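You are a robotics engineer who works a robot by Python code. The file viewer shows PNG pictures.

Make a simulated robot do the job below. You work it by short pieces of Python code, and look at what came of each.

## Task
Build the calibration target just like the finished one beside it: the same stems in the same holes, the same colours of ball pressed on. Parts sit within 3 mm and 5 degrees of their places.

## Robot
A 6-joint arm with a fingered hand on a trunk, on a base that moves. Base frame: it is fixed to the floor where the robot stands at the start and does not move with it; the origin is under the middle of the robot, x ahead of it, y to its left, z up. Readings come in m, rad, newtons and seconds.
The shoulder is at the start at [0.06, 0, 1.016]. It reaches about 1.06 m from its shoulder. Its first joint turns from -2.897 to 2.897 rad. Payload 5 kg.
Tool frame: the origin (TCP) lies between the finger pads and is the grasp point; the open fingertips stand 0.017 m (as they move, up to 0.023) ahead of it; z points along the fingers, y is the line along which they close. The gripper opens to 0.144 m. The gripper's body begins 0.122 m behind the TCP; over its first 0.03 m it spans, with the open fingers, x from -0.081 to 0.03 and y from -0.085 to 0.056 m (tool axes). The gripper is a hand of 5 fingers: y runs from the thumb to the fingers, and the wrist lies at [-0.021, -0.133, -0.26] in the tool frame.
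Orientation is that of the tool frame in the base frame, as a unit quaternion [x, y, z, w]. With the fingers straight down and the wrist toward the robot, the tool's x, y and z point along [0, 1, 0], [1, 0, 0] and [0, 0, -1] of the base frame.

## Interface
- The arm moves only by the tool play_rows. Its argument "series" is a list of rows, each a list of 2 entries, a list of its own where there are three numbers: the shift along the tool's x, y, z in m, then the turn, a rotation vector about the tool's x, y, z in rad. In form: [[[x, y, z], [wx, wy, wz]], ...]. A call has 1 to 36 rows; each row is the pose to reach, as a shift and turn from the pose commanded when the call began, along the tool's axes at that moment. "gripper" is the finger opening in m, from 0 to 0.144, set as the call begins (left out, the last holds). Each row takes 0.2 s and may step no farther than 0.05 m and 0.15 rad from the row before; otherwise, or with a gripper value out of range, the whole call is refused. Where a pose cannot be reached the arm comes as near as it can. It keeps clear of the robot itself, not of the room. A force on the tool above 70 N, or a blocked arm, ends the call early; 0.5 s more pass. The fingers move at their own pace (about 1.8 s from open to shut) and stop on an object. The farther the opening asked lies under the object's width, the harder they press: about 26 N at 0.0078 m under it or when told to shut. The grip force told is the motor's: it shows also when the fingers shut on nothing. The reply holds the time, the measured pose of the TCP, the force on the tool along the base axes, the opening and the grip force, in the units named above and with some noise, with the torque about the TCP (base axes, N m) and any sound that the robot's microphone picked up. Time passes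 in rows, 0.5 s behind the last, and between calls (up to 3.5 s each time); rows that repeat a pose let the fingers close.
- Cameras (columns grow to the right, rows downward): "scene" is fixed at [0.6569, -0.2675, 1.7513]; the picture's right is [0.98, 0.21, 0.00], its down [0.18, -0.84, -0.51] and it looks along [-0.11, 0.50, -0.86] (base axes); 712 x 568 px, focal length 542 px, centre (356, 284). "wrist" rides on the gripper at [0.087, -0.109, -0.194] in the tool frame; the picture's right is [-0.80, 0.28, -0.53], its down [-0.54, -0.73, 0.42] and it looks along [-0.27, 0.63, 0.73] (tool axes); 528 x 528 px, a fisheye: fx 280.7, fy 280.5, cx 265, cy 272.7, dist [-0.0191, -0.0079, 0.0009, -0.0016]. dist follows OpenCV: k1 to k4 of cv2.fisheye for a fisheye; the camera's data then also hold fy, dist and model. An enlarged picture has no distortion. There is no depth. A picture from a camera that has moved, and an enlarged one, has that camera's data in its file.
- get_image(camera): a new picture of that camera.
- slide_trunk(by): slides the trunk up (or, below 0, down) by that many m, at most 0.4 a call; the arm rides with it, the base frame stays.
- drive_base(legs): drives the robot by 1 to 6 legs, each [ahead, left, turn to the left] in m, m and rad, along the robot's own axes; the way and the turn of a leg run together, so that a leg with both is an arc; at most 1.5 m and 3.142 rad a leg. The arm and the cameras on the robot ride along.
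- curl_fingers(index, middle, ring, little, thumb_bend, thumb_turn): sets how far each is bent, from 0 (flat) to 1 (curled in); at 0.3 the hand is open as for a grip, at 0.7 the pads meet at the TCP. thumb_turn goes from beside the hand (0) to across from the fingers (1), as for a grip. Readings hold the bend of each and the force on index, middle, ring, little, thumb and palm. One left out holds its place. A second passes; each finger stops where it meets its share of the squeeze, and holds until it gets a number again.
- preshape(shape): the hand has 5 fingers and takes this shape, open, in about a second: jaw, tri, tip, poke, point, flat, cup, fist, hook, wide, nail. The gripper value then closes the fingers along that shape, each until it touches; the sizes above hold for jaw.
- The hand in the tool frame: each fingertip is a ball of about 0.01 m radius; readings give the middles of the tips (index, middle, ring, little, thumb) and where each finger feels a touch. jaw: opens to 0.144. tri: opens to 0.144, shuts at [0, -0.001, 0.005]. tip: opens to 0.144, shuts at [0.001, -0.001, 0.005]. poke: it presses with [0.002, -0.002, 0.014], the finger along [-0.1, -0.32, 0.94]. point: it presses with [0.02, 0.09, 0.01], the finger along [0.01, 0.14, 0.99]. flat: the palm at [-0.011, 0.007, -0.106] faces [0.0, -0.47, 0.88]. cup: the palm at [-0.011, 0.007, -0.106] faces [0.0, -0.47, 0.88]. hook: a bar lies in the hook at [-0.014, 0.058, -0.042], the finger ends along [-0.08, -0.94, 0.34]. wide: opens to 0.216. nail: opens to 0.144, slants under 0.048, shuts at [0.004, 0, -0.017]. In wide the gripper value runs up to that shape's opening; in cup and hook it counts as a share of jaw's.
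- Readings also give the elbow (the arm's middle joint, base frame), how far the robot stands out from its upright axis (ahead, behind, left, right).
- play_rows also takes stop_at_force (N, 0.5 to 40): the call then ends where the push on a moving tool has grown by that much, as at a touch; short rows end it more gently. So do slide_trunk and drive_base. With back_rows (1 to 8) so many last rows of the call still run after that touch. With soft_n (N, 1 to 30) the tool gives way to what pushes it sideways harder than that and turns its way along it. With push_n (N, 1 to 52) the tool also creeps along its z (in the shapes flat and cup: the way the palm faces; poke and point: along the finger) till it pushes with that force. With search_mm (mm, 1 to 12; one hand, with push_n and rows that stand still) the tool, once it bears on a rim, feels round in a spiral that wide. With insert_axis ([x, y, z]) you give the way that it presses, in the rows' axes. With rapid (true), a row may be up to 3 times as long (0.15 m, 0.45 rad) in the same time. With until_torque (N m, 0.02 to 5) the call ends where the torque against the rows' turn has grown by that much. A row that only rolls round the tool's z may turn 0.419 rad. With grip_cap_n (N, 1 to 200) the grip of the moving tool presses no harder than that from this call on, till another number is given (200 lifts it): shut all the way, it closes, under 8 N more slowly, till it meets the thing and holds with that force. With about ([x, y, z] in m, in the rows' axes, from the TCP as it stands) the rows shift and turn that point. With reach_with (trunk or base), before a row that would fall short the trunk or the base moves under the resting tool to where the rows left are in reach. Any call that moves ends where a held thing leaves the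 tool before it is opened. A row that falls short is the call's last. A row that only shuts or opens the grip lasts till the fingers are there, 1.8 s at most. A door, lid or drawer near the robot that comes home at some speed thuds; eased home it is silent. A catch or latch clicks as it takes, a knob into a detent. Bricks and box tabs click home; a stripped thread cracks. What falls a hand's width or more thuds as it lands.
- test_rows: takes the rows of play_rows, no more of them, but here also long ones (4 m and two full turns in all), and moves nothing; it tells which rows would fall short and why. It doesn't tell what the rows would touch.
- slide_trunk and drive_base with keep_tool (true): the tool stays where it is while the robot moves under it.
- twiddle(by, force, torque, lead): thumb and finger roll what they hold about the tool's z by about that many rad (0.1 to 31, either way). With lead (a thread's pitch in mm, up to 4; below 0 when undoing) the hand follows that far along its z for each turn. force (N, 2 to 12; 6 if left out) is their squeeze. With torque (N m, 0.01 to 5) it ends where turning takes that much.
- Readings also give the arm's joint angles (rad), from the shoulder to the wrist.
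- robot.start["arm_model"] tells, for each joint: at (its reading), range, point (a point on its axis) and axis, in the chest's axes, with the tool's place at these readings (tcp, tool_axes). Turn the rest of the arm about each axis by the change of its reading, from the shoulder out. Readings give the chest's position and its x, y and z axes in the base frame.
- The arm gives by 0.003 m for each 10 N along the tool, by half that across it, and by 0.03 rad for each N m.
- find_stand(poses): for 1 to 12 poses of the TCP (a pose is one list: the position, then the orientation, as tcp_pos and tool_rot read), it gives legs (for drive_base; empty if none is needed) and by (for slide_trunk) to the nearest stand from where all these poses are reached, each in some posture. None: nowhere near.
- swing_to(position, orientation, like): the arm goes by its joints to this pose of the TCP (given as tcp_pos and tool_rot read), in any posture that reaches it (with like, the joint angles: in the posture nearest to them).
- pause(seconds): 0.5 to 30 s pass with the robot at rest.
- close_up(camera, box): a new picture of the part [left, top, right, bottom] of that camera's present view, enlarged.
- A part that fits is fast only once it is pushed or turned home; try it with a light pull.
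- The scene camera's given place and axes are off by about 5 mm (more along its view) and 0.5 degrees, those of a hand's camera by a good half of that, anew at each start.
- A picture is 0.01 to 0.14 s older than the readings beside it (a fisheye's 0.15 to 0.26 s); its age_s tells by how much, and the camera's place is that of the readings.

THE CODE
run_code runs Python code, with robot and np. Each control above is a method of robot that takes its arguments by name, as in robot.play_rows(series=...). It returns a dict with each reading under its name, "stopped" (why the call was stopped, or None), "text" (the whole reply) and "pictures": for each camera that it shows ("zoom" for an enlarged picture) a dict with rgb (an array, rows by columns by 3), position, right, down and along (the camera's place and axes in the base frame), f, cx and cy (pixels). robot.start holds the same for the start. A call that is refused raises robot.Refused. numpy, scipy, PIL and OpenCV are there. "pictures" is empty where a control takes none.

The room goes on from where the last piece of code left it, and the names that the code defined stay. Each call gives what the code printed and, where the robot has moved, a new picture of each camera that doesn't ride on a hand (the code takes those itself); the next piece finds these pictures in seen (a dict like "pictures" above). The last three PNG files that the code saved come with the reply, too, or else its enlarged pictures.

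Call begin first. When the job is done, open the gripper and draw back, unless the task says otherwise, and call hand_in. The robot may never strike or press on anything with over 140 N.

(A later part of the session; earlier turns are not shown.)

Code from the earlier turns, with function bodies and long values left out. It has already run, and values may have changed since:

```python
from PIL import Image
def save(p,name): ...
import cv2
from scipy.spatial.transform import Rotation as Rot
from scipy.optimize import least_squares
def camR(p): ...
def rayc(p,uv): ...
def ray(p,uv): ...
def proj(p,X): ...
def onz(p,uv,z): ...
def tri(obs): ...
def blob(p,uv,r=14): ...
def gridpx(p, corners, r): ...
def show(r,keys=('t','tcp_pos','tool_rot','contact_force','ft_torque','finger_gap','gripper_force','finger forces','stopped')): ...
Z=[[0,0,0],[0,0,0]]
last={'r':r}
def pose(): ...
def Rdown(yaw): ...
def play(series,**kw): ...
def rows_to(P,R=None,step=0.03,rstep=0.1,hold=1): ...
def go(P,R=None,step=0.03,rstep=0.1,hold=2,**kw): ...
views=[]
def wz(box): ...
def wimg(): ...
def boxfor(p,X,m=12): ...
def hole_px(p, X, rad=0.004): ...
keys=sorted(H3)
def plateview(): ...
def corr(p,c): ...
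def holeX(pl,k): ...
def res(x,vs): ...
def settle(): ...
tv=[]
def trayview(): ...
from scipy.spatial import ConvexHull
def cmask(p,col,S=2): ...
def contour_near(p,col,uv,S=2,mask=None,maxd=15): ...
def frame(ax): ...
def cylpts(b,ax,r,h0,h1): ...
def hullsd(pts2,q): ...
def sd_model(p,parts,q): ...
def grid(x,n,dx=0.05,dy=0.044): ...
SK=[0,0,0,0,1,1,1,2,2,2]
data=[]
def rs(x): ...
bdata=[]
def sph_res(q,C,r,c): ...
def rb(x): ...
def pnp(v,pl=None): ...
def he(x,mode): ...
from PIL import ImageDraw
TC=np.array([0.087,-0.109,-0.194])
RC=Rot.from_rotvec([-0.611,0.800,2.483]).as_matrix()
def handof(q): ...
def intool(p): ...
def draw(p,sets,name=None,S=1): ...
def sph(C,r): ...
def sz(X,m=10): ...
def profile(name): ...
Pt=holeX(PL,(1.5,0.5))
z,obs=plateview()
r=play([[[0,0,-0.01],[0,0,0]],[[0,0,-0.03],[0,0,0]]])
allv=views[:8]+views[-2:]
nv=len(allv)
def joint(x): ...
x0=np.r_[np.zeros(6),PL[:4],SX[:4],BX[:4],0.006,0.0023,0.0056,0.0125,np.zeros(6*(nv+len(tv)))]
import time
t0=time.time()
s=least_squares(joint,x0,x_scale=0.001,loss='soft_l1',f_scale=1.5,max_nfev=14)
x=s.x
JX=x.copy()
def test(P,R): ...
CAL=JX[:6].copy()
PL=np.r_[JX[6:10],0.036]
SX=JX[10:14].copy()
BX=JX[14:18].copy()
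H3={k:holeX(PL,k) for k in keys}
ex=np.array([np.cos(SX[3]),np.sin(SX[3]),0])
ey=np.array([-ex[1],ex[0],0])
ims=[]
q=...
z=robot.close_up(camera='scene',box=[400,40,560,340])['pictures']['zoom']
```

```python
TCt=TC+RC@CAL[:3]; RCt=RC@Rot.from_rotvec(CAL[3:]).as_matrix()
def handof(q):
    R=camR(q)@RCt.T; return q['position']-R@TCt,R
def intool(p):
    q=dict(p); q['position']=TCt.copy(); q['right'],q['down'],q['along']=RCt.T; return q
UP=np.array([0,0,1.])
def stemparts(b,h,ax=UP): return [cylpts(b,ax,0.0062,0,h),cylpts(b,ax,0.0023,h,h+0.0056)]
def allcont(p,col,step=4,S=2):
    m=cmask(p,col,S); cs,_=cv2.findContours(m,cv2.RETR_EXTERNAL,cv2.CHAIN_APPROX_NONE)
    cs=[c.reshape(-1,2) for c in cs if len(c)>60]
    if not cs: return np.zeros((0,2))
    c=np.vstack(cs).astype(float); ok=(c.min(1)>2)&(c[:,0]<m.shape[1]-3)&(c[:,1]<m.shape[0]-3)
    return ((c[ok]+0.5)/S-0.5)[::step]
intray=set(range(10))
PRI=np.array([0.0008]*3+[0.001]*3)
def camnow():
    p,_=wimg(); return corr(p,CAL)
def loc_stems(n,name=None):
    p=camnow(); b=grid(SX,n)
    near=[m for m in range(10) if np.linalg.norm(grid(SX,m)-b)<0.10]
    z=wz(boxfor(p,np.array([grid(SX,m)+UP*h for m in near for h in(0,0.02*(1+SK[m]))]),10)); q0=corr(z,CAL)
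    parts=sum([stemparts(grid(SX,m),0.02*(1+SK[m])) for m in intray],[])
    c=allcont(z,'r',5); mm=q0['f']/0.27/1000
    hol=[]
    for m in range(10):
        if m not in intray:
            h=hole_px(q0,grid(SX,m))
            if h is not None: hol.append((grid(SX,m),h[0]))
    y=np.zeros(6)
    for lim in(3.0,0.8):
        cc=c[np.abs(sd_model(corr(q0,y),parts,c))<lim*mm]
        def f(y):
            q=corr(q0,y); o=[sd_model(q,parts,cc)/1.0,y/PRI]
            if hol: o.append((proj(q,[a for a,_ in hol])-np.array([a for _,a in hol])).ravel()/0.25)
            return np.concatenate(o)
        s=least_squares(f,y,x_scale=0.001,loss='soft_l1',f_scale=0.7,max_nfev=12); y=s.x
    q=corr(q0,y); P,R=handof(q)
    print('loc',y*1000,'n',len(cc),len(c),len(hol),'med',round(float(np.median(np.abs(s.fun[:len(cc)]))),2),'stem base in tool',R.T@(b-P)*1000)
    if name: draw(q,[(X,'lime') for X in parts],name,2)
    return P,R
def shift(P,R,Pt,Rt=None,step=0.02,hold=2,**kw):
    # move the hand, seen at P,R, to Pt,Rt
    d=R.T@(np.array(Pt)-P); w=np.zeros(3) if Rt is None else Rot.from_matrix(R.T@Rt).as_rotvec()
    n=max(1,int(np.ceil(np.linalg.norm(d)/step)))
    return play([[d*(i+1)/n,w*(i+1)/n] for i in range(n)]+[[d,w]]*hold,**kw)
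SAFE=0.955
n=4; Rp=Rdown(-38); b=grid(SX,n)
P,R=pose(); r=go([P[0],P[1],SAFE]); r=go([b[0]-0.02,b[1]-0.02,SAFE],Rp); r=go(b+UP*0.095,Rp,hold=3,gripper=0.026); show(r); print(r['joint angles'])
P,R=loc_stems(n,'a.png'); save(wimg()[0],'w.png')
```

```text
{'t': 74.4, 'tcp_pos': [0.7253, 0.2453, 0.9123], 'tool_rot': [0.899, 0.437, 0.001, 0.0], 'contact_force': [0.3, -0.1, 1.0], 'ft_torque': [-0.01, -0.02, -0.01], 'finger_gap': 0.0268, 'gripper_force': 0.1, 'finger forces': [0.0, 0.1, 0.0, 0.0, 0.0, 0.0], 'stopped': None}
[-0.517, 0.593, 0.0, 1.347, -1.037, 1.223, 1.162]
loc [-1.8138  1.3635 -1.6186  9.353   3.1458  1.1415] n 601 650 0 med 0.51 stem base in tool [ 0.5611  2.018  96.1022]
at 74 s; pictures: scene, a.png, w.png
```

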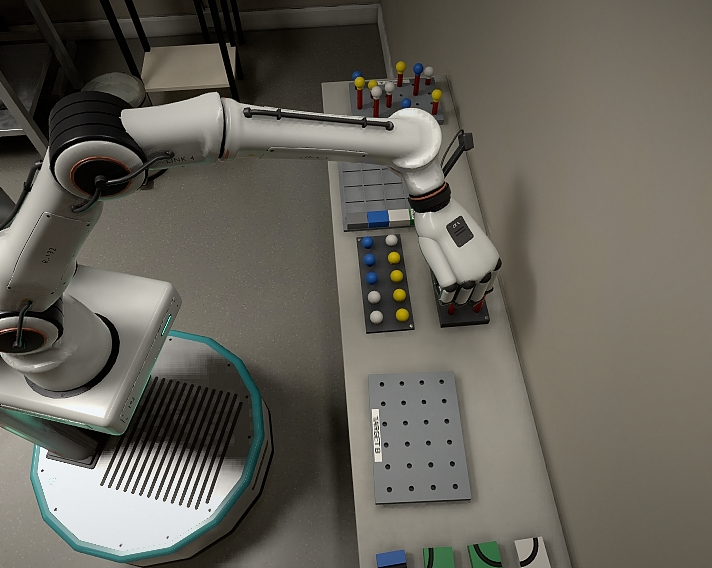

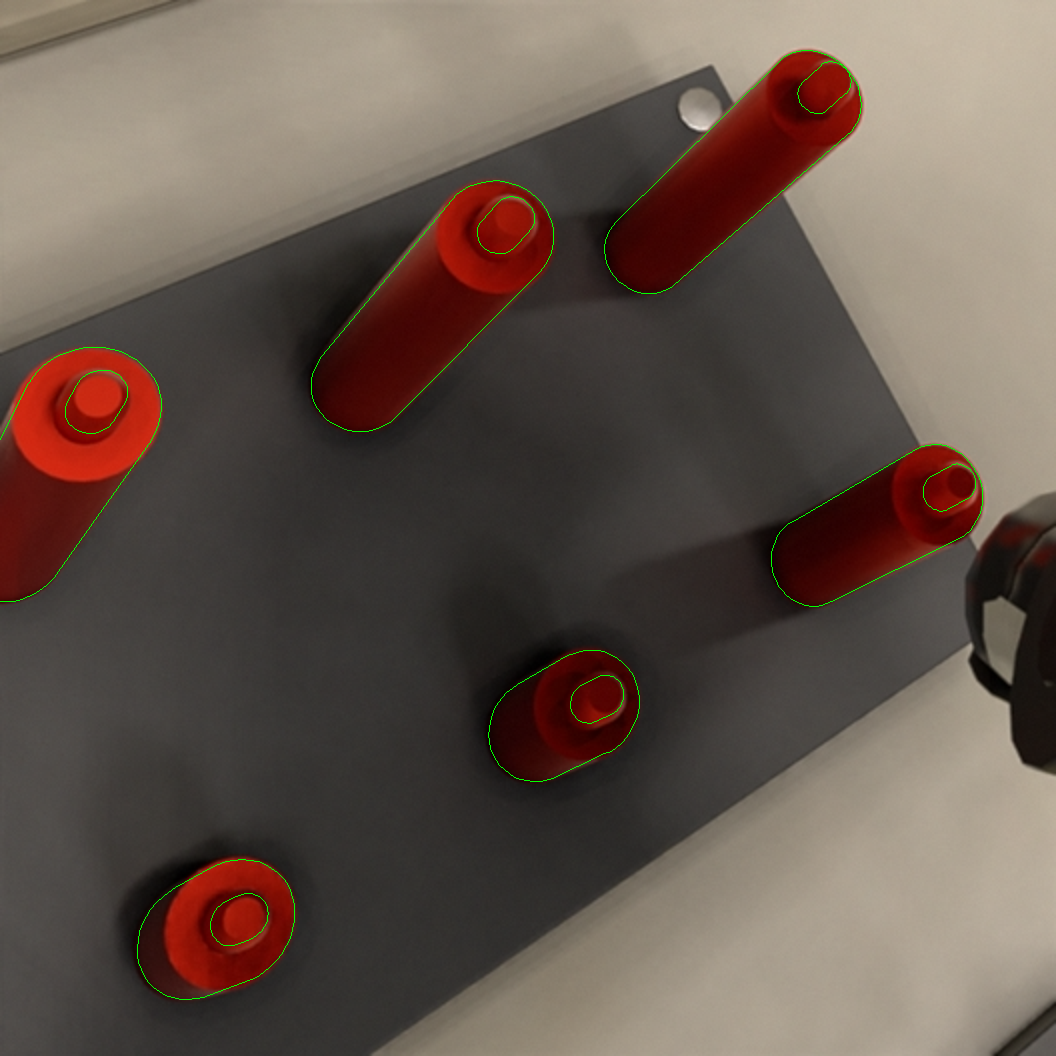

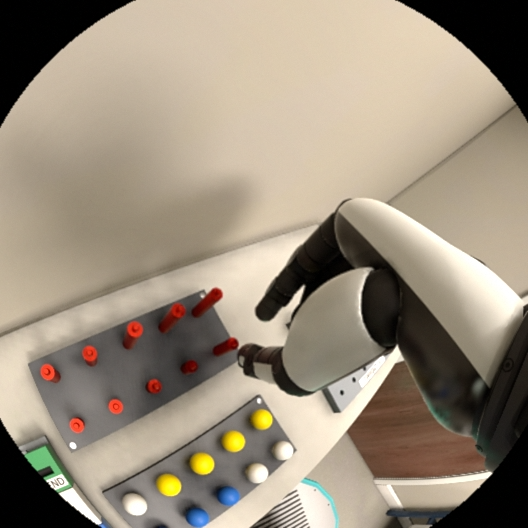

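```python
def loc_stems(n,name=None):
    p=camnow(); b=grid(SX,n)
    near=[m for m in range(10) if np.linalg.norm(grid(SX,m)-b)<0.10]
    z=wz(boxfor(p,np.array([grid(SX,m)+UP*h for m in near for h in(0,0.02*(1+SK[m]))]),10)); q0=corr(z,CAL)
    parts=sum([stemparts(grid(SX,m),0.02*(1+SK[m])) for m in intray],[])
    c=allcont(z,'r',5); mm=q0['f']/0.27/1000
    hol=[]
    for m in range(10):
        if m not in intray:
            h=hole_px(q0,grid(SX,m))
            if h is not None: hol.append((grid(SX,m),h[0]))
    y=np.zeros(6)
    for lim in(3.0,0.7):
        cc=c[np.abs(sd_model(corr(q0,y),parts,c))<lim*mm]
        def f(y):
            q=corr(q0,y); e=sd_model(q,parts,cc)/mm/0.15; e=np.sign(e)*np.sqrt(2*(np.sqrt(1+e*e)-1))
            o=[e*0.3,y/PRI]
            if hol: o.append((proj(q,[a for a,_ in hol])-np.array([a for _,a in hol])).ravel()/mm/0.08)
            return np.concatenate(o)
        s=least_squares(f,y,x_scale=0.001,max_nfev=12); y=s.x
    q=corr(q0,y); P,R=handof(q)
    print('loc',(y*1000).round(1),'n',len(cc),len(c),len(hol),'stem base in tool',(R.T@(b-P)*1000).round(2))
    if name: draw(q,[(X,'lime') for X in parts],name,2)
    return P,R
PIN=np.array([0.0005,0,0])
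P,R=loc_stems(n); r=shift(P,R,b+UP*0.068-Rp@PIN,Rp)
P,R=loc_stems(n); r=shift(P,R,b+UP*0.036-Rp@PIN,Rp,step=0.005,stop_at_force=4); show(r)
P,R=loc_stems(n,'a.png'); print(R.T@UP)
```

```text
loc [-1.2 -0.6 -0.7  2.3  0.3 -0.4] n 593 650 0 stem base in tool [ 0.61  2.2  95.81]
loc [-2.   1.4 -0.6  1.   0.6  0.3] n 620 664 0 stem base in tool [ 2.15  0.06 67.44]
{'t': 77.3, 'tcp_pos': [0.7276, 0.2459, 0.8566], 'tool_rot': [0.899, 0.438, -0.001, 0.0], 'contact_force': [0.4, 0.7, -1.1], 'ft_torque': [-0.01, -0.02, 0.02], 'finger_gap': 0.0268, 'gripper_force': 0.1, 'finger forces': [0.1, 0.1, 0.0, 0.0, 0.0, 0.1], 'stopped': None}
loc [-0.2  0.4 -1.2  2.1  1.2 -0.1] n 618 809 0 stem base in tool [-0.59 -0.56 38.08]
[-0.0018  0.0019 -1.    ]
at 77 s; pictures: scene, a.png
```

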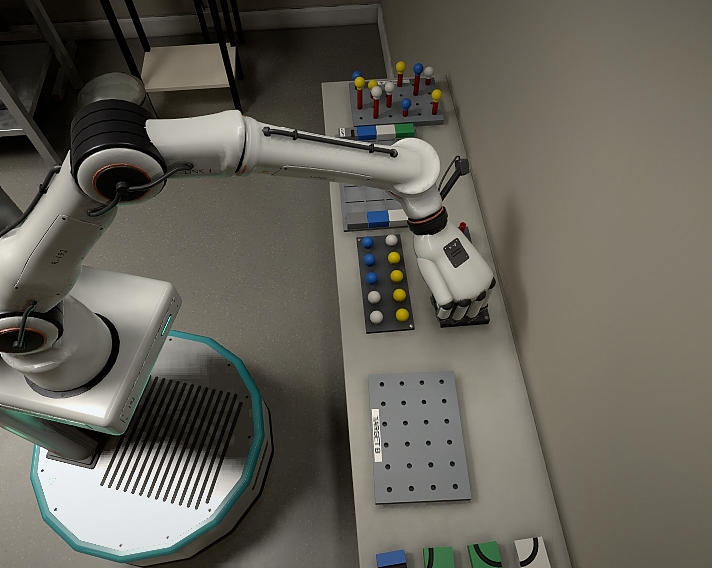

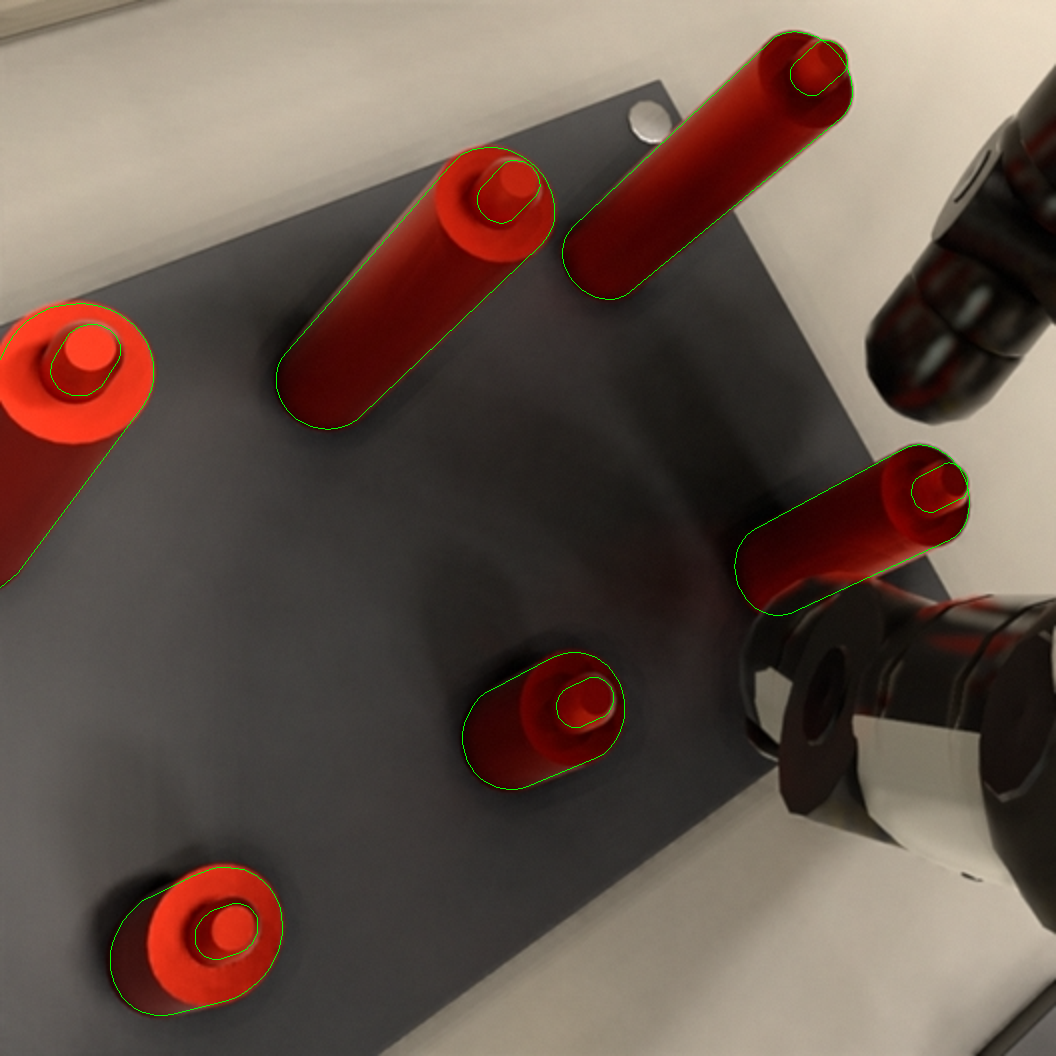

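```python
def servo(locf,Pt,tol=0.0004,n=5,gain=0.85,PR=None,wz_=0.4):
    for i in range(n):
        P,R=PR if (i==0 and PR is not None) else locf()
        e=Pt-P
        if np.hypot(e[0],e[1])<tol and abs(e[2])*wz_<tol: return P,R
        shift(P,R,P+gain*e,hold=2)
    return locf()
P,R=servo(lambda:loc_stems(n),b+UP*0.036-Rp@PIN,PR=(P,R))
r=play([Z]*8,gripper=0.0,grip_cap_n=12); print(r['text'])
P,R=loc_stems(n)
zh=wz([205,285,315,395]); save(zh,'a.png')
```

```text
loc [-0.9  0.6 -1.2  1.6  0.5 -0.3] n 623 875 0 stem base in tool [-0.13  0.59 36.  ]
loc [-0.8  1.  -0.9  2.1  1.  -0.9] n 623 813 0 stem base in tool [ 1.03 -0.98 35.25]
loc [-1.4  0.1 -1.1  2.4  0.7 -1.3] n 613 854 0 stem base in tool [ 0.35 -0.2  36.43]
t: 82.2
tcp_pos: [0.7274, 0.2443, 0.8535]
tool_rot: [0.899, 0.438, -0.001, 0.0]
contact_force: [0.4, 0.0, 0.0]
mean force: [-0.15, -0.06, 0.0]
ft_torque: [0.0, -0.01, -0.02]
finger_gap: 0.0118
gripper_force: 12.2
shape: tip
bend: [0.68, 1.0, 1.0, 1.0, 0.67, 1.0]
finger forces: [10.1, 0.0, 0.0, 0.0, 10.1, 0.1]
fingertips: [[0.0009, 0.0131, 0.0047], [-0.0122, -0.0027, -0.0825], [-0.0355, -0.0069, -0.0917], [-0.0519, -0.0085, -0.0996], [-0.0003, -0.0148, 0.0039]]
touch: [[0.0012, 0.0057, 0.0052], -, -, -, [0.0003, -0.007, 0.0039]]
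joint angles: [-0.513, 0.658, 0.0, 1.396, -1.051, 1.119, 1.281]
elbow: [0.2726, 0.1194, 1.2716]
joints allow a turn about the tool's z of: [0.873, -0.698]
trunk travel left (down, up): [-0.425, 0.165]
robot x, y, heading: [-0.0003, -0.002, 0.002]
stands out: [0.788, 0.319, 0.409, 0.319]
chest position: [0.0009, 0.0014, 1.0152]
chest axes: [[1.0, 0.0, -0.0014], [0.0, 1.0, -0.0013], [0.0014, 0.0013, 1.0]]
loc [-1.5  0.1 -0.7  2.   0.8 -0.5] n 570 755 0 stem base in tool [ 0.38 -0.39 35.79]
at 82 s; pictures: scene, a.png
```

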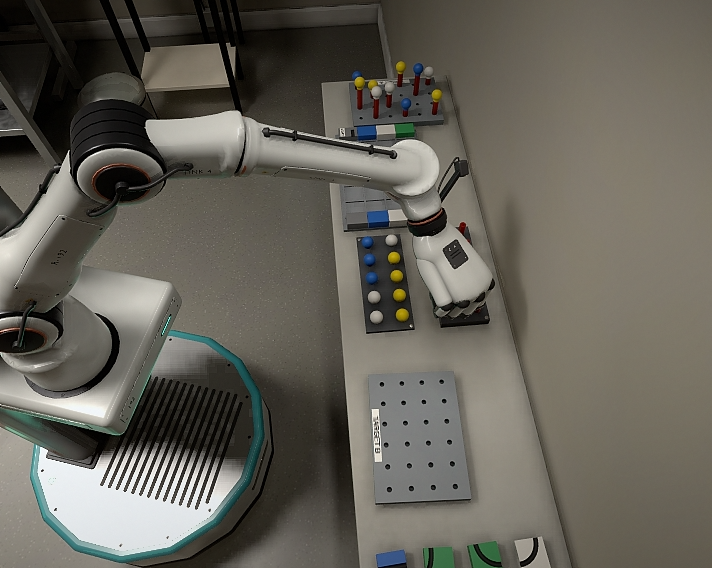

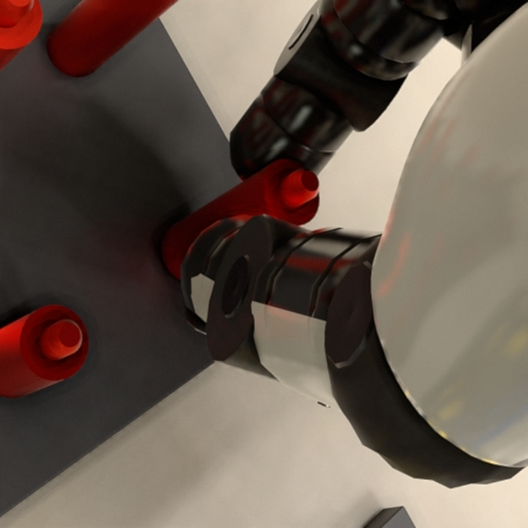

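```python
def dz(d,step=0.002,hold=1,**kw):
    n=max(1,int(np.ceil(abs(d)/step))); return play([[[0,0,d*(i+1)/n],[0,0,0]] for i in range(n)]+[[[0,0,d],[0,0,0]]]*hold,**kw)
HB=[215,295,295,375]
z0=wz(HB)
for i in range(4):
    r=dz(-0.004,hold=2); print(r['tcp_pos'],r.get('mean force'),r['contact_force'],r['finger_gap'])
r=dz(-0.09,step=0.015,hold=2); show(r)
z1=wz(HB)
sb=np.array([0.38,-0.39,35.79])/1000
Image.fromarray(np.hstack([draw(intool(z),[(X,'lime') for X in stemparts(sb,0.04,-UP)],S=2) for z in(z0,z1)])).save('a.png')
```

```text
[0.7279, 0.2461, 0.8568] [-0.06, -0.45, -0.1] [0.3, 0.2, -0.6] 0.0118
[0.7275, 0.2444, 0.8619] [0.17, -0.3, -0.33] [0.3, -0.4, -0.3] 0.0118
[0.7265, 0.2459, 0.8649] [-0.01, 0.16, 0.12] [0.7, 0.6, 0.1] 0.0115
[0.7273, 0.2462, 0.8703] [-0.09, -0.07, -0.11] [0.5, 0.3, 0.3] 0.0115
{'t': 87.5, 'tcp_pos': [0.7257, 0.2441, 0.9593], 'tool_rot': [0.899, 0.438, -0.001, 0.0], 'contact_force': [0.8, -0.3, -0.4], 'ft_torque': [0.04, 0.01, 0.0], 'finger_gap': 0.0115, 'gripper_force': 12.1, 'finger forces': [10.3, 0.1, 0.0, 0.0, 10.4, 0.0], 'stopped': None}
at 88 s; pictures: scene
```

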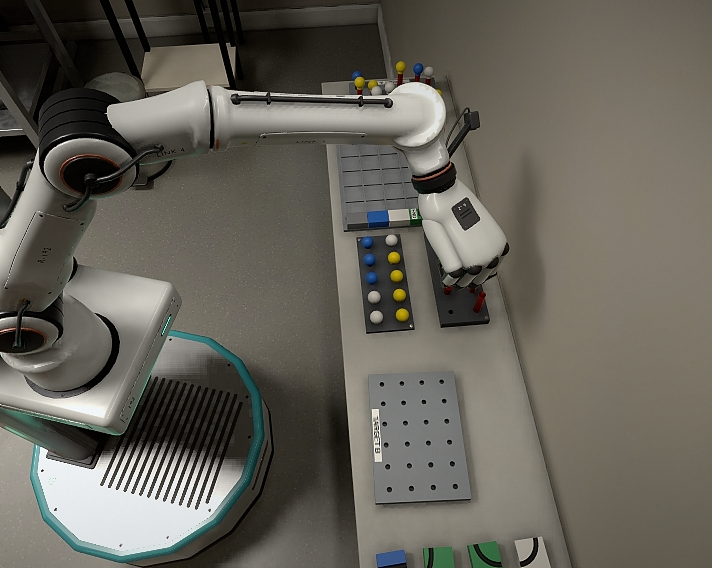

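View /workdir/runs/start0/a.png

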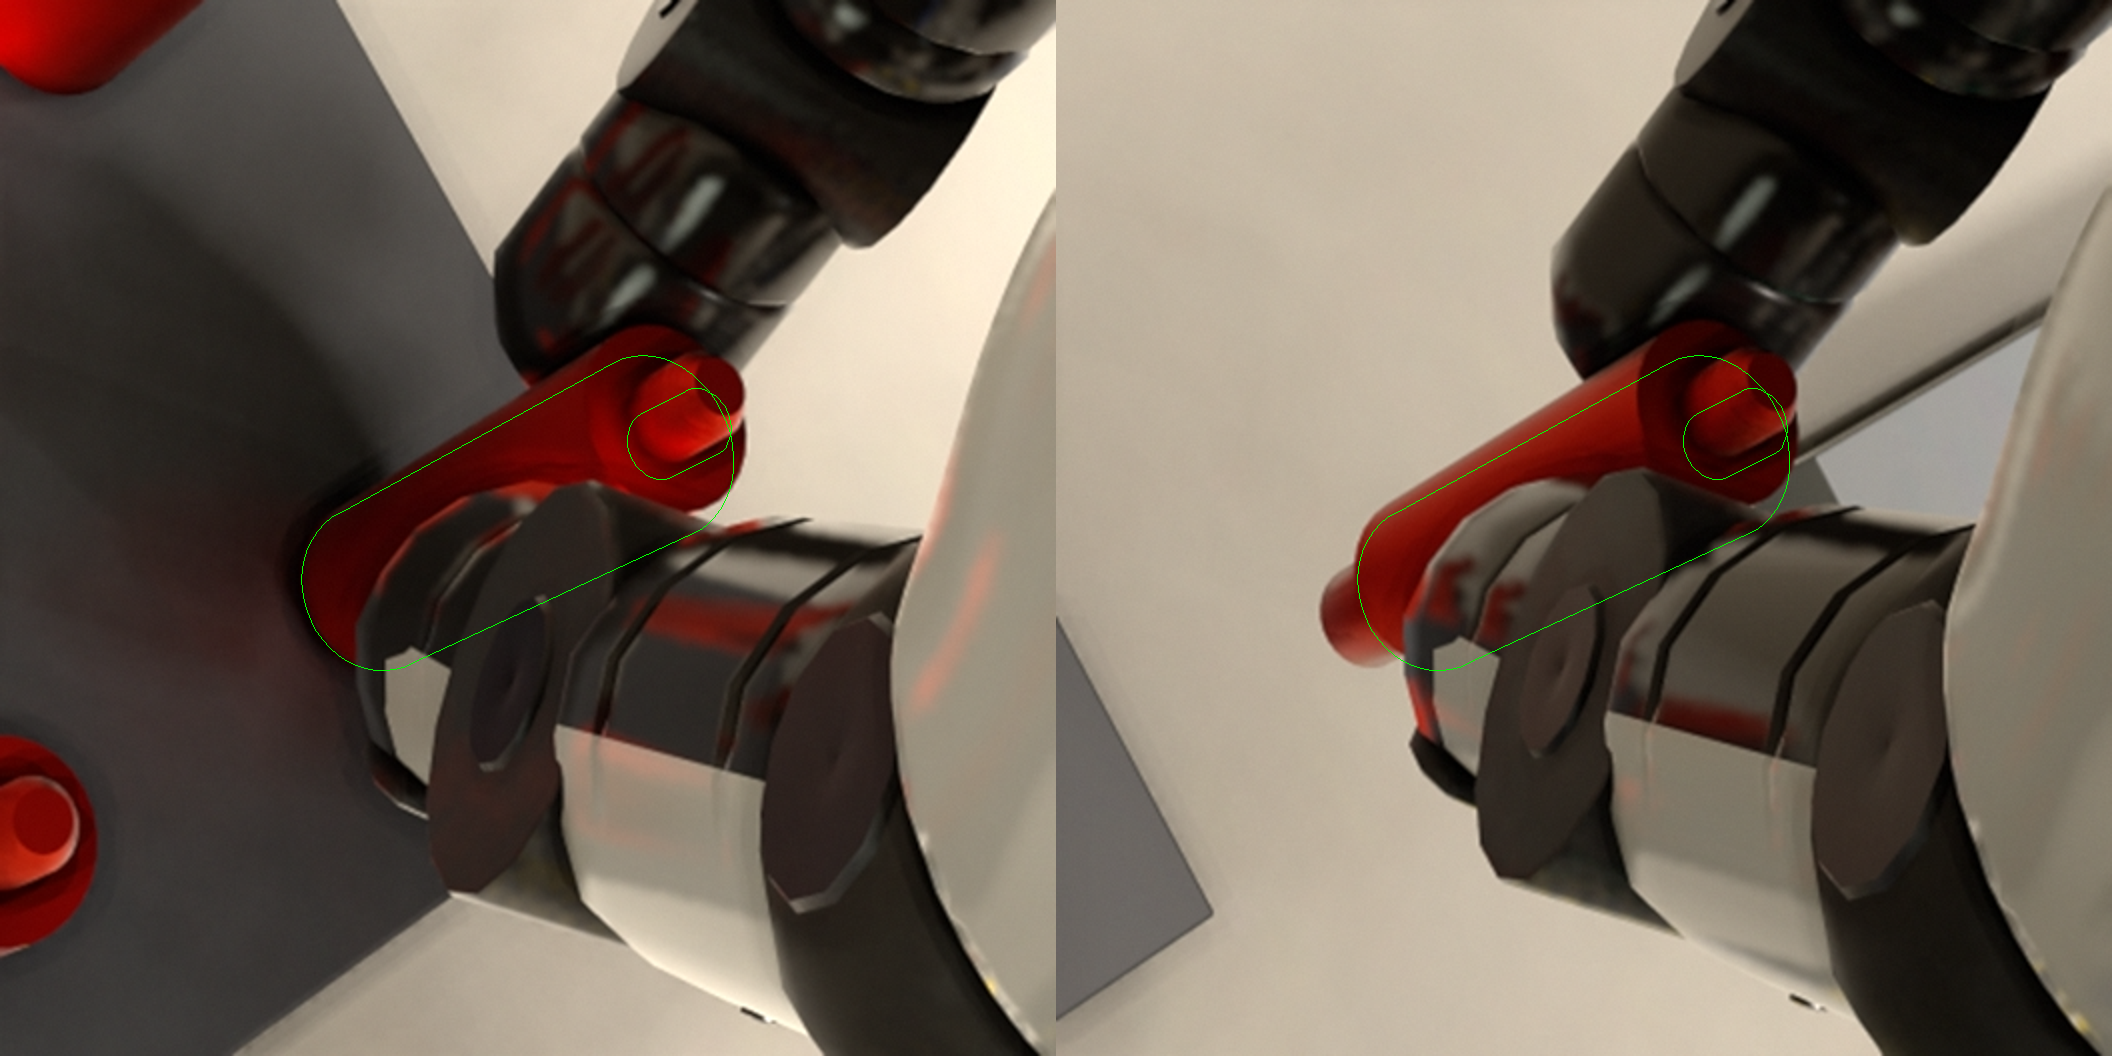

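```python
VIEW=np.array([0,0,0.02])-TCt; VIEW/=np.linalg.norm(VIEW)
PEG=[0.004,0.010]
def heldparts(b,ax,h,peg=None,pin=(0.0023,0.0056),rad=0.0061):
    peg=PEG if peg is None else peg
    return [cylpts(b,ax,rad,0,h),cylpts(b,ax,pin[0],h,h+pin[1]),cylpts(b,ax,peg[0],-peg[1],0)]
def axof(t): return np.array([t[0],t[1],-1])/np.linalg.norm([t[0],t[1],1])
def edge_pts(q,parts,col,rng_mm,skip=None,ds=5):
    # edge points along the model's outline: strongest colour step with the part's colour inside
    mm=q['f']/0.25/1000; im=cv2.GaussianBlur(q['rgb'].astype(np.float32),(0,0),0.8); msk=cmask(q,col,1).astype(np.float32)
    P2=[proj(q,X) for X in parts]; pts=[];nr=[]
    for i,a in enumerate(P2):
        h=a[ConvexHull(a).vertices]; h=np.r_[h,h[:1]]; L=np.r_[0,np.cumsum(np.linalg.norm(np.diff(h,axis=0),axis=1))]
        s_=np.arange(0,L[-1],ds); f=lambda s:np.c_[np.interp(s%L[-1],L,h[:,0]),np.interp(s%L[-1],L,h[:,1])]
        p=f(s_); t=f(s_+2)-f(s_-2); t/=np.linalg.norm(t,axis=1)[:,None]; n=np.c_[t[:,1],-t[:,0]]
        ok=np.ones(len(p),bool)
        for j,o in enumerate(P2):
            if j!=i: ok&=hullsd(o,p)>0.3*mm
        pts.append(p[ok]);nr.append(n[ok])
    p=np.vstack(pts);n=np.vstack(nr); W=q['rgb'].shape[0]
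    ok=(p.min(1)>8)&(p.max(1)<W-8)
    if skip is not None: ok&=~skip(q,p)
    p=p[ok];n=n[ok]
    ts=np.arange(-rng_mm*mm,rng_mm*mm,0.25)
    def samp(img,off): 
        g=p[:,None]+n[:,None]*(ts+off)[None,:,None]; return cv2.remap(img,g[...,0].astype(np.float32),g[...,1].astype(np.float32),cv2.INTER_LINEAR,borderMode=cv2.BORDER_REPLICATE)
    gr=np.linalg.norm(samp(im,1.0)-samp(im,-1.0),axis=2)
    d=max(0.55*mm,3); gr=gr*(samp(msk,-d)>0.5)*(samp(msk,d)<0.5)
    k=gr.argmax(1); g=gr.max(1); ok=(g>8)&(k>0)&(k<len(ts)-1)
    return (p+n*ts[k][:,None])[ok]
def thumbskip(q,p,gap=0.012):
    o=-(gap-0.012)/2
    T=np.r_[sph([0,-0.0150+o,0.004],0.0112),sph([0.001,-0.026+o,-0.027],0.0135)]
    return hullsd(proj(q,T),p)<0
def rob(e): return np.sign(e)*np.sqrt(2*(np.sqrt(1+e*e)-1))
def fit_held(z,h,b0,t0=(0,0),name=None,free=False):
    q=intool(z); mm=q['f']/0.25/1000; x=np.r_[b0,t0,0,PEG]
    mk=lambda x:heldparts(x[:3],axof(x[3:5]),h,x[6:8])
    for rng in(3.5,1.2,0.6):
        c=edge_pts(q,mk(x),'r',rng,thumbskip)
        def f(x): return np.r_[0.4*rob((sd_model(q,mk(x),c)/mm-x[5]*1000)/0.1),(x[:3]-b0)@VIEW/0.0002,x[5]/0.0001,(x[6:8]-PEG)/(0.005 if free else 1e-5)]
        s=least_squares(f,x,x_scale=[.001]*3+[.02]*2+[.001]*3,max_nfev=25); x=s.x
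    e=sd_model(q,mk(x),c)/mm-x[5]*1000
    print('held base',(x[:3]*1000).round(2),'tilt deg',np.degrees(x[3:5]).round(2),'bias',round(x[5]*1000,2),'peg',(x[6:8]*1000).round(2),'n',len(c),'med',np.median(np.abs(e)).round(3))
    if name:
        im=Image.fromarray(draw(q,[(X,'lime') for X in mk(x)],None,2)); d=ImageDraw.Draw(im)
        for a in c*2+0.5: d.ellipse([a[0]-1,a[1]-1,a[0]+1,a[1]+1],fill='cyan')
        im.save(name)
    return x[:3],axof(x[3:5])
fit_held(z0,0.04,sb)
hb,hax=fit_held(z1,0.04,sb,name='a.png',free=True)
```

```text
held base [-0.62  1.87 34.21] tilt deg [ 2.71 -1.19] bias 0.11 peg [ 4. 10.] n 59 med 0.057
held base [ 1.01  0.23 35.71] tilt deg [-0.21  3.02] bias 0.13 peg [ 3.28 10.96] n 76 med 0.039
at 88 s; pictures: a.png
```

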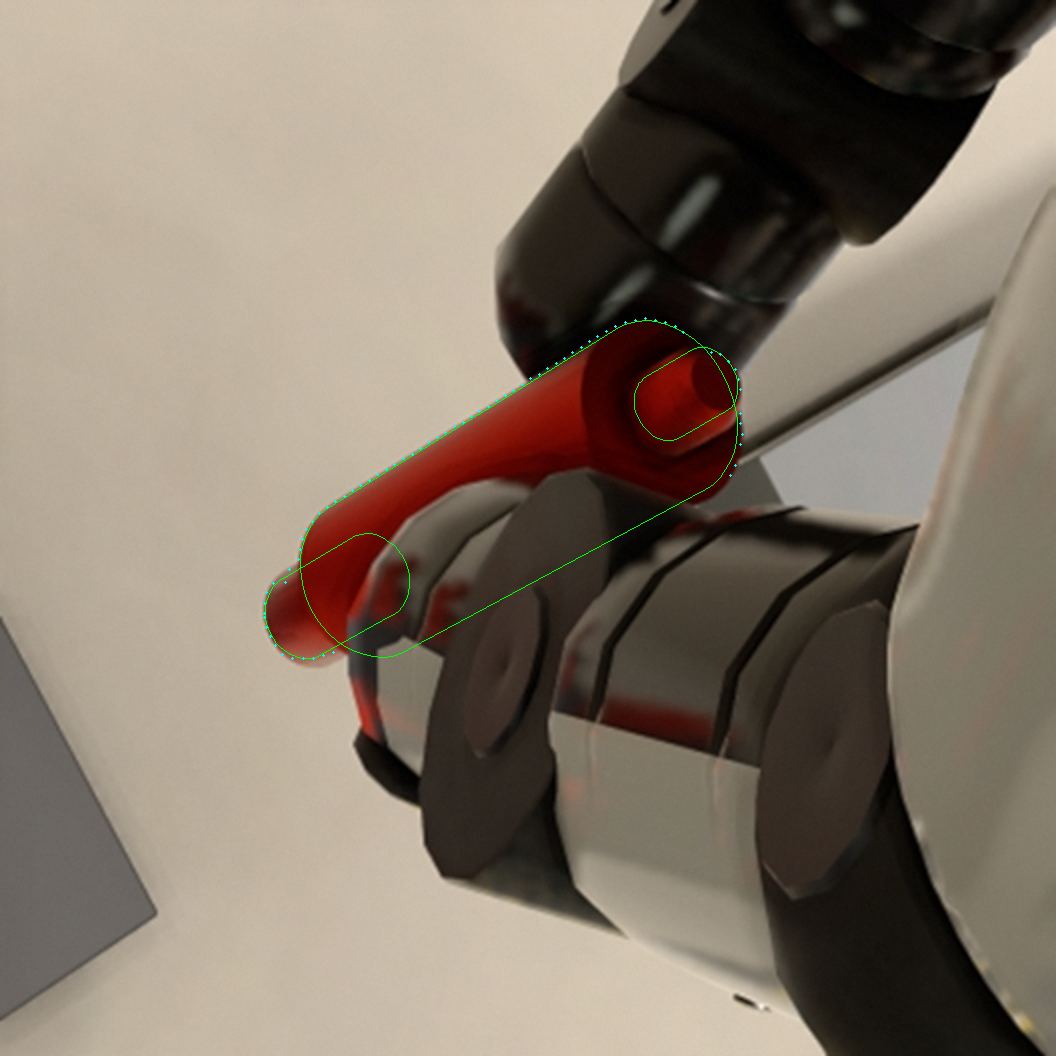

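```python
r=go([0.62,0.10,1.03],Rdown(0)); r=go([0.60,0.0,1.12],Rdown(0))
Rs=Rot.from_euler('x',-66,degrees=True).as_matrix()@Rdown(0)
r=go([0.62,-0.06,1.22],Rs,hold=3); print(r['text'])
P,R=pose(); T=lambda X:np.array(X)@R.T+P
zs=sz(T([[0,-0.04,0.06],[0,0.04,0.06],[0,0.04,-0.03],[0,-0.04,-0.03]]),2)
ft=np.array(r['fingertips'])
draw(zs,[(T(X),'lime') for X in heldparts(hb,hax,0.04)]+[(T(sph(ft[0],0.01)),'lime'),(T(sph(ft[4],0.01)),'lime')],'a.png',1); save(zs,'b.png')
z1=wz(HB); hb,hax=fit_held(z1,0.04,sb,free=True)
draw(intool(z1),[(X,'lime') for X in heldparts(hb,hax,0.04)]+[(sph(ft[0],0.01),'lime'),(sph(ft[4],0.01),'lime')],'c.png',1)
print(R.T@(zs['position']-P))
```

```text
t: 95.2
tcp_pos: [0.6204, -0.0585, 1.2192]
tool_rot: [0.592, 0.593, -0.385, 0.387]
contact_force: [-0.5, -0.1, -0.2]
mean force: [-0.4, 0.04, -0.02]
ft_torque: [0.03, 0.01, -0.01]
finger_gap: 0.0114
gripper_force: 11.9
shape: tip
bend: [0.68, 1.0, 1.0, 1.0, 0.67, 1.0]
finger forces: [10.0, 0.1, 0.0, 0.1, 10.0, 0.0]
fingertips: [[0.0007, 0.0139, 0.0047], [-0.0122, -0.0027, -0.0825], [-0.036, -0.0063, -0.0935], [-0.0519, -0.0085, -0.0996], [0.0002, -0.0151, 0.0039]]
touch: [[0.001, 0.0057, 0.0042], -, -, -, [0.0008, -0.0059, 0.0035]]
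joint angles: [-0.377, 0.021, 0.0, 1.705, -1.693, 1.45, -0.106]
elbow: [0.1018, 0.0156, 1.3703]
joints allow a turn about the tool's z of: [1.571, -1.571]
trunk travel left (down, up): [-0.425, 0.165]
robot x, y, heading: [-0.0003, -0.002, 0.002]
stands out: [0.681, 0.319, 0.319, 0.319]
chest position: [0.0004, 0.0007, 1.0152]
chest axes: [[1.0, 0.0, -0.0008], [0.0, 1.0, -0.0007], [0.0008, 0.0007, 1.0]]
held base [ 1.06 -0.13 35.91] tilt deg [-0.41  3.52] bias 0.23 peg [ 3.51 10.18] n 79 med 0.045
[-0.5712  0.0368 -0.0237]
at 95 s; pictures: scene, a.png, b.png, c.png
```

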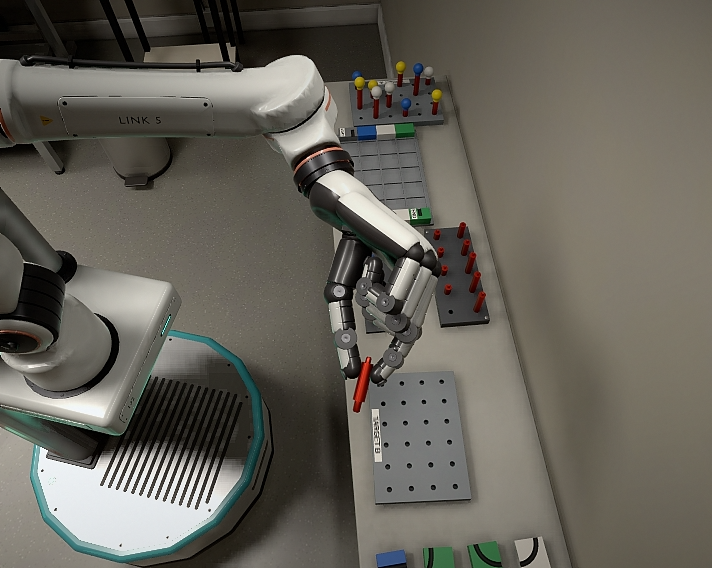

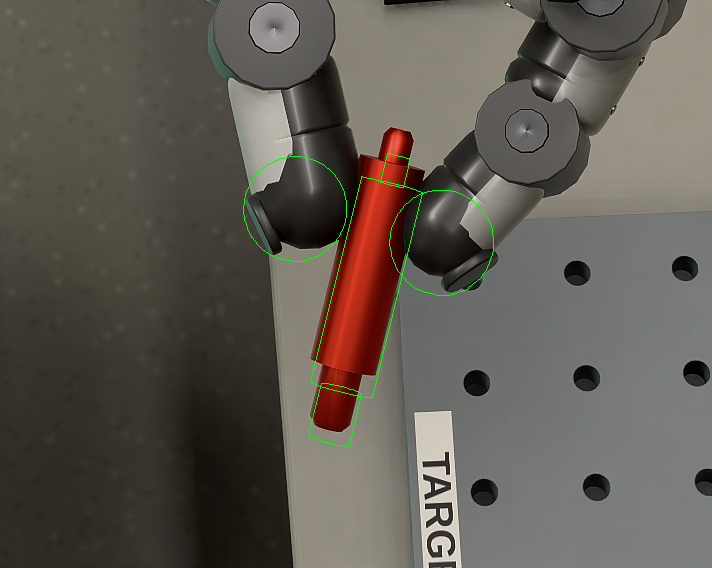

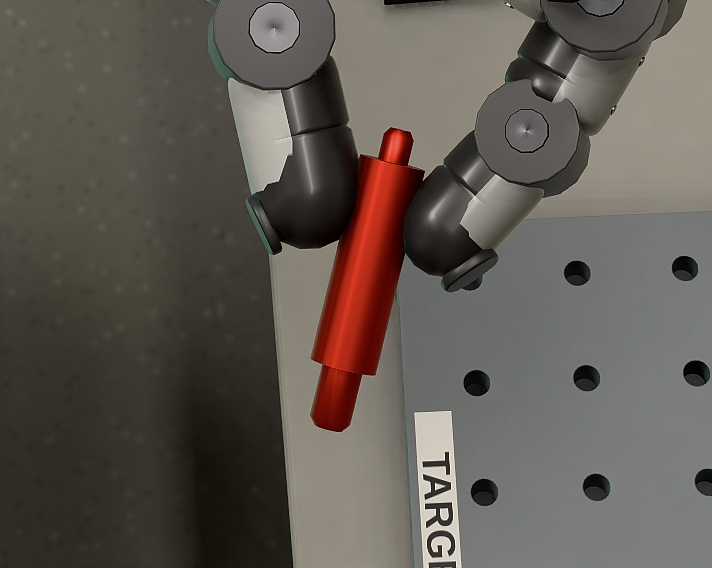

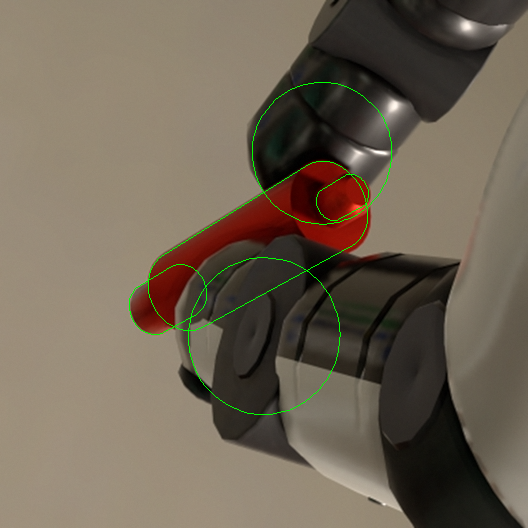

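```python
im=zs['rgb']; a=np.degrees(np.arctan2(48,204))
M=cv2.getRotationMatrix2D((368,265),a,3.0); M[:,2]+=np.array([200-368,550-265])
w=cv2.warpAffine(im,M,(400,1100),flags=cv2.INTER_CUBIC); Image.fromarray(w).save('a.png')
C=T(hb+hax*0.02); sc=zs['f']/((C-zs['position'])@zs['along'])/1000*3; print(sc)
f=w.astype(float); m=((f[...,0]-f[...,1])>0.45*f[...,0])&(f[...,0]-f[...,1]>20)
for y in list(range(100,260,10))+list(range(300,850,100))+list(range(850,1100,10)):
    xs=np.where(m[y])[0]
    if len(xs): print(y,round(y/sc,2),xs.min(),xs.max(),round((xs.max()-xs.min())/sc,2))
```

```text
15.565359542553274
140 8.99 164 236 4.63
150 9.64 158 242 5.4
160 10.28 156 245 5.72
170 10.92 156 244 5.65
180 11.56 156 245 5.72
190 12.21 155 245 5.78
200 12.85 155 244 5.72
210 13.49 156 244 5.65
220 14.13 156 244 5.65
230 14.78 146 246 6.42
240 15.42 102 289 12.01
250 16.06 100 295 12.53
300 19.27 108 287 11.5
400 25.7 120 274 9.89
500 32.12 100 294 12.46
600 38.55 102 295 12.4
700 44.97 101 295 12.46
800 51.4 101 295 12.46
850 54.61 101 294 12.4
860 55.25 101 294 12.4
870 55.89 133 272 8.93
880 56.54 136 256 7.71
890 57.18 137 255 7.58
900 57.82 138 255 7.52
910 58.46 138 255 7.52
920 59.11 138 255 7.52
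930 59.75 138 255 7.52
940 60.39 138 255 7.52
950 61.03 138 254 7.45
960 61.68 138 254 7.45
970 62.32 138 255 7.52
980 62.96 138 255 7.52
990 63.6 139 254 7.39
1000 64.25 138 254 7.45
1010 64.89 139 254 7.39
1020 65.53 139 254 7.39
1030 66.17 138 253 7.39
1040 66.82 147 246 6.36
1050 67.46 155 237 5.27
at 95 s; pictures: a.png
```

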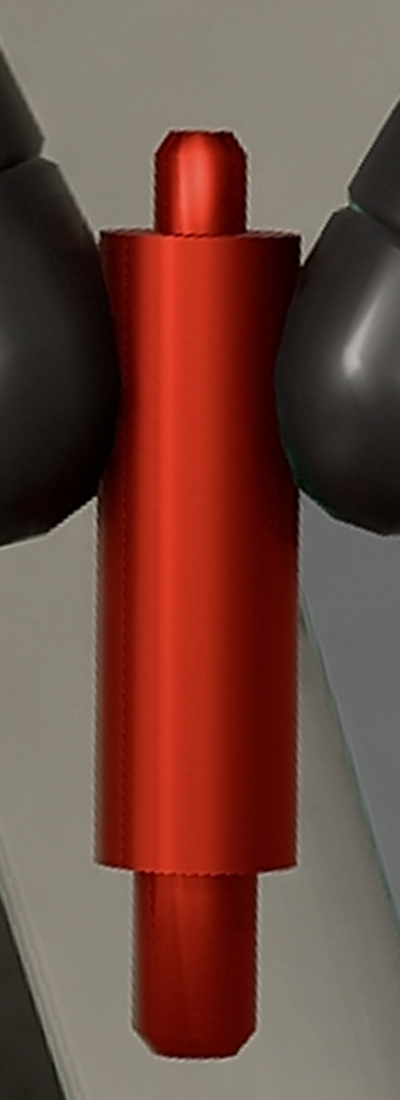

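```python
def heldparts(b,ax,h,peg=None):
    return [cylpts(b,ax,0.0062,0,h),np.r_[cylpts(b,ax,0.00282,h,h+0.0054),cylpts(b,ax,0.002,h+0.0063,h+0.0064)],np.r_[cylpts(b,ax,0.00378,-0.0105,0),cylpts(b,ax,0.0026,-0.012,-0.0119)]]
def stemparts(b,h,ax=UP): return heldparts(b,ax,h)[:2]
def Rfor(ax,yaw):
    # tool orientation near Rdown(yaw) in which the tool-frame vector ax points up
    a=np.cross(ax,[0,0,-1.]); s_=np.linalg.norm(a)
    return Rdown(yaw)@(Rot.from_rotvec(a/s_*np.arcsin(s_)).as_matrix() if s_>1e-9 else np.eye(3))
placed={}
def occl(q,X):
    # is the point hidden by the hand (rough)?
    return False
def loc_plate(k,name=None,span=0.12):
    p=camnow(); c=holeX(PL,k); P,R=handof(p)
    cand=[kk for kk in keys if kk not in placed and np.linalg.norm(H3[kk]-c)<span and (R.T@(H3[kk]-P))[0]>-0.085]
    z=wz(boxfor(p,np.array([H3[kk] for kk in cand]+[c+UP*0.02]),10)); q0=corr(z,CAL); y=np.zeros(6); mm=q0['f']/0.27/1000
    obs={}
    for kk in keys:
        if kk in placed: continue
        h=hole_px(q0,H3[kk])
        if h is not None and 0.75<h[1]<1.35: obs[kk]=h
    for it in range(6):
        ks=list(obs); X=np.array([H3[a] for a in ks]); U=np.array([obs[a][0] for a in ks])
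        f=lambda y:np.r_[(proj(corr(q0,y),X)-U).ravel()/mm/0.04,y/(PRI*[1.5,1.5,1.5,2,2,2])]
        s=least_squares(f,y,x_scale=0.001,loss='soft_l1',f_scale=2.5); y=s.x
        e=np.linalg.norm(s.fun[:-6].reshape(-1,2),axis=1)*0.04
        if e.max()<0.12 or len(ks)<=3: break
        del obs[ks[e.argmax()]]
    q=corr(q0,y); P,R=handof(q); last['q']=q
    print('plate',(y*1000).round(1),'holes',len(ks),'emax',e.max().round(2),'hole in tool',(R.T@(c-P)*1000).round(2))
    if name: draw(q,[(cylpts(H3[a],UP,0.004,0,0.00001),'lime' if a in obs else 'red') for a in keys],name,2)
    return P,R
k=(3,5); Rq=Rfor(hax,20)
r=go([0.62,0.0,1.10],Rdown(0)); r=go(H3[k]+UP*0.13,Rq); r=go(H3[k]+UP*0.022-Rq@hb,Rq,hold=3); show(r)
z1=wz(HB); hb,hax=fit_held(z1,0.04,sb,name='b.png')
P,R=loc_plate(k,'a.png')
```

```text
{'t': 101.4, 'tcp_pos': [0.7281, 0.096, 0.8753], 'tool_rot': [0.575, 0.818, 0.025, 0.021], 'contact_force': [0.0, 0.1, -0.6], 'ft_torque': [0.01, 0.01, 0.04], 'finger_gap': 0.0114, 'gripper_force': 12.7, 'finger forces': [9.8, 0.0, 0.0, 0.1, 9.7, 0.1], 'stopped': None}
held base [ 1.05 -0.04 35.87] tilt deg [0.08 3.01] bias 0.06 peg [ 4. 10.] n 77 med 0.062
plate [-0.   1.2 -0.8 -0.1 -0.8  0.4] holes 10 emax 0.03 hole in tool [ 3.79  0.63 57.61]
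at 101 s; pictures: scene, b.png, a.png
```

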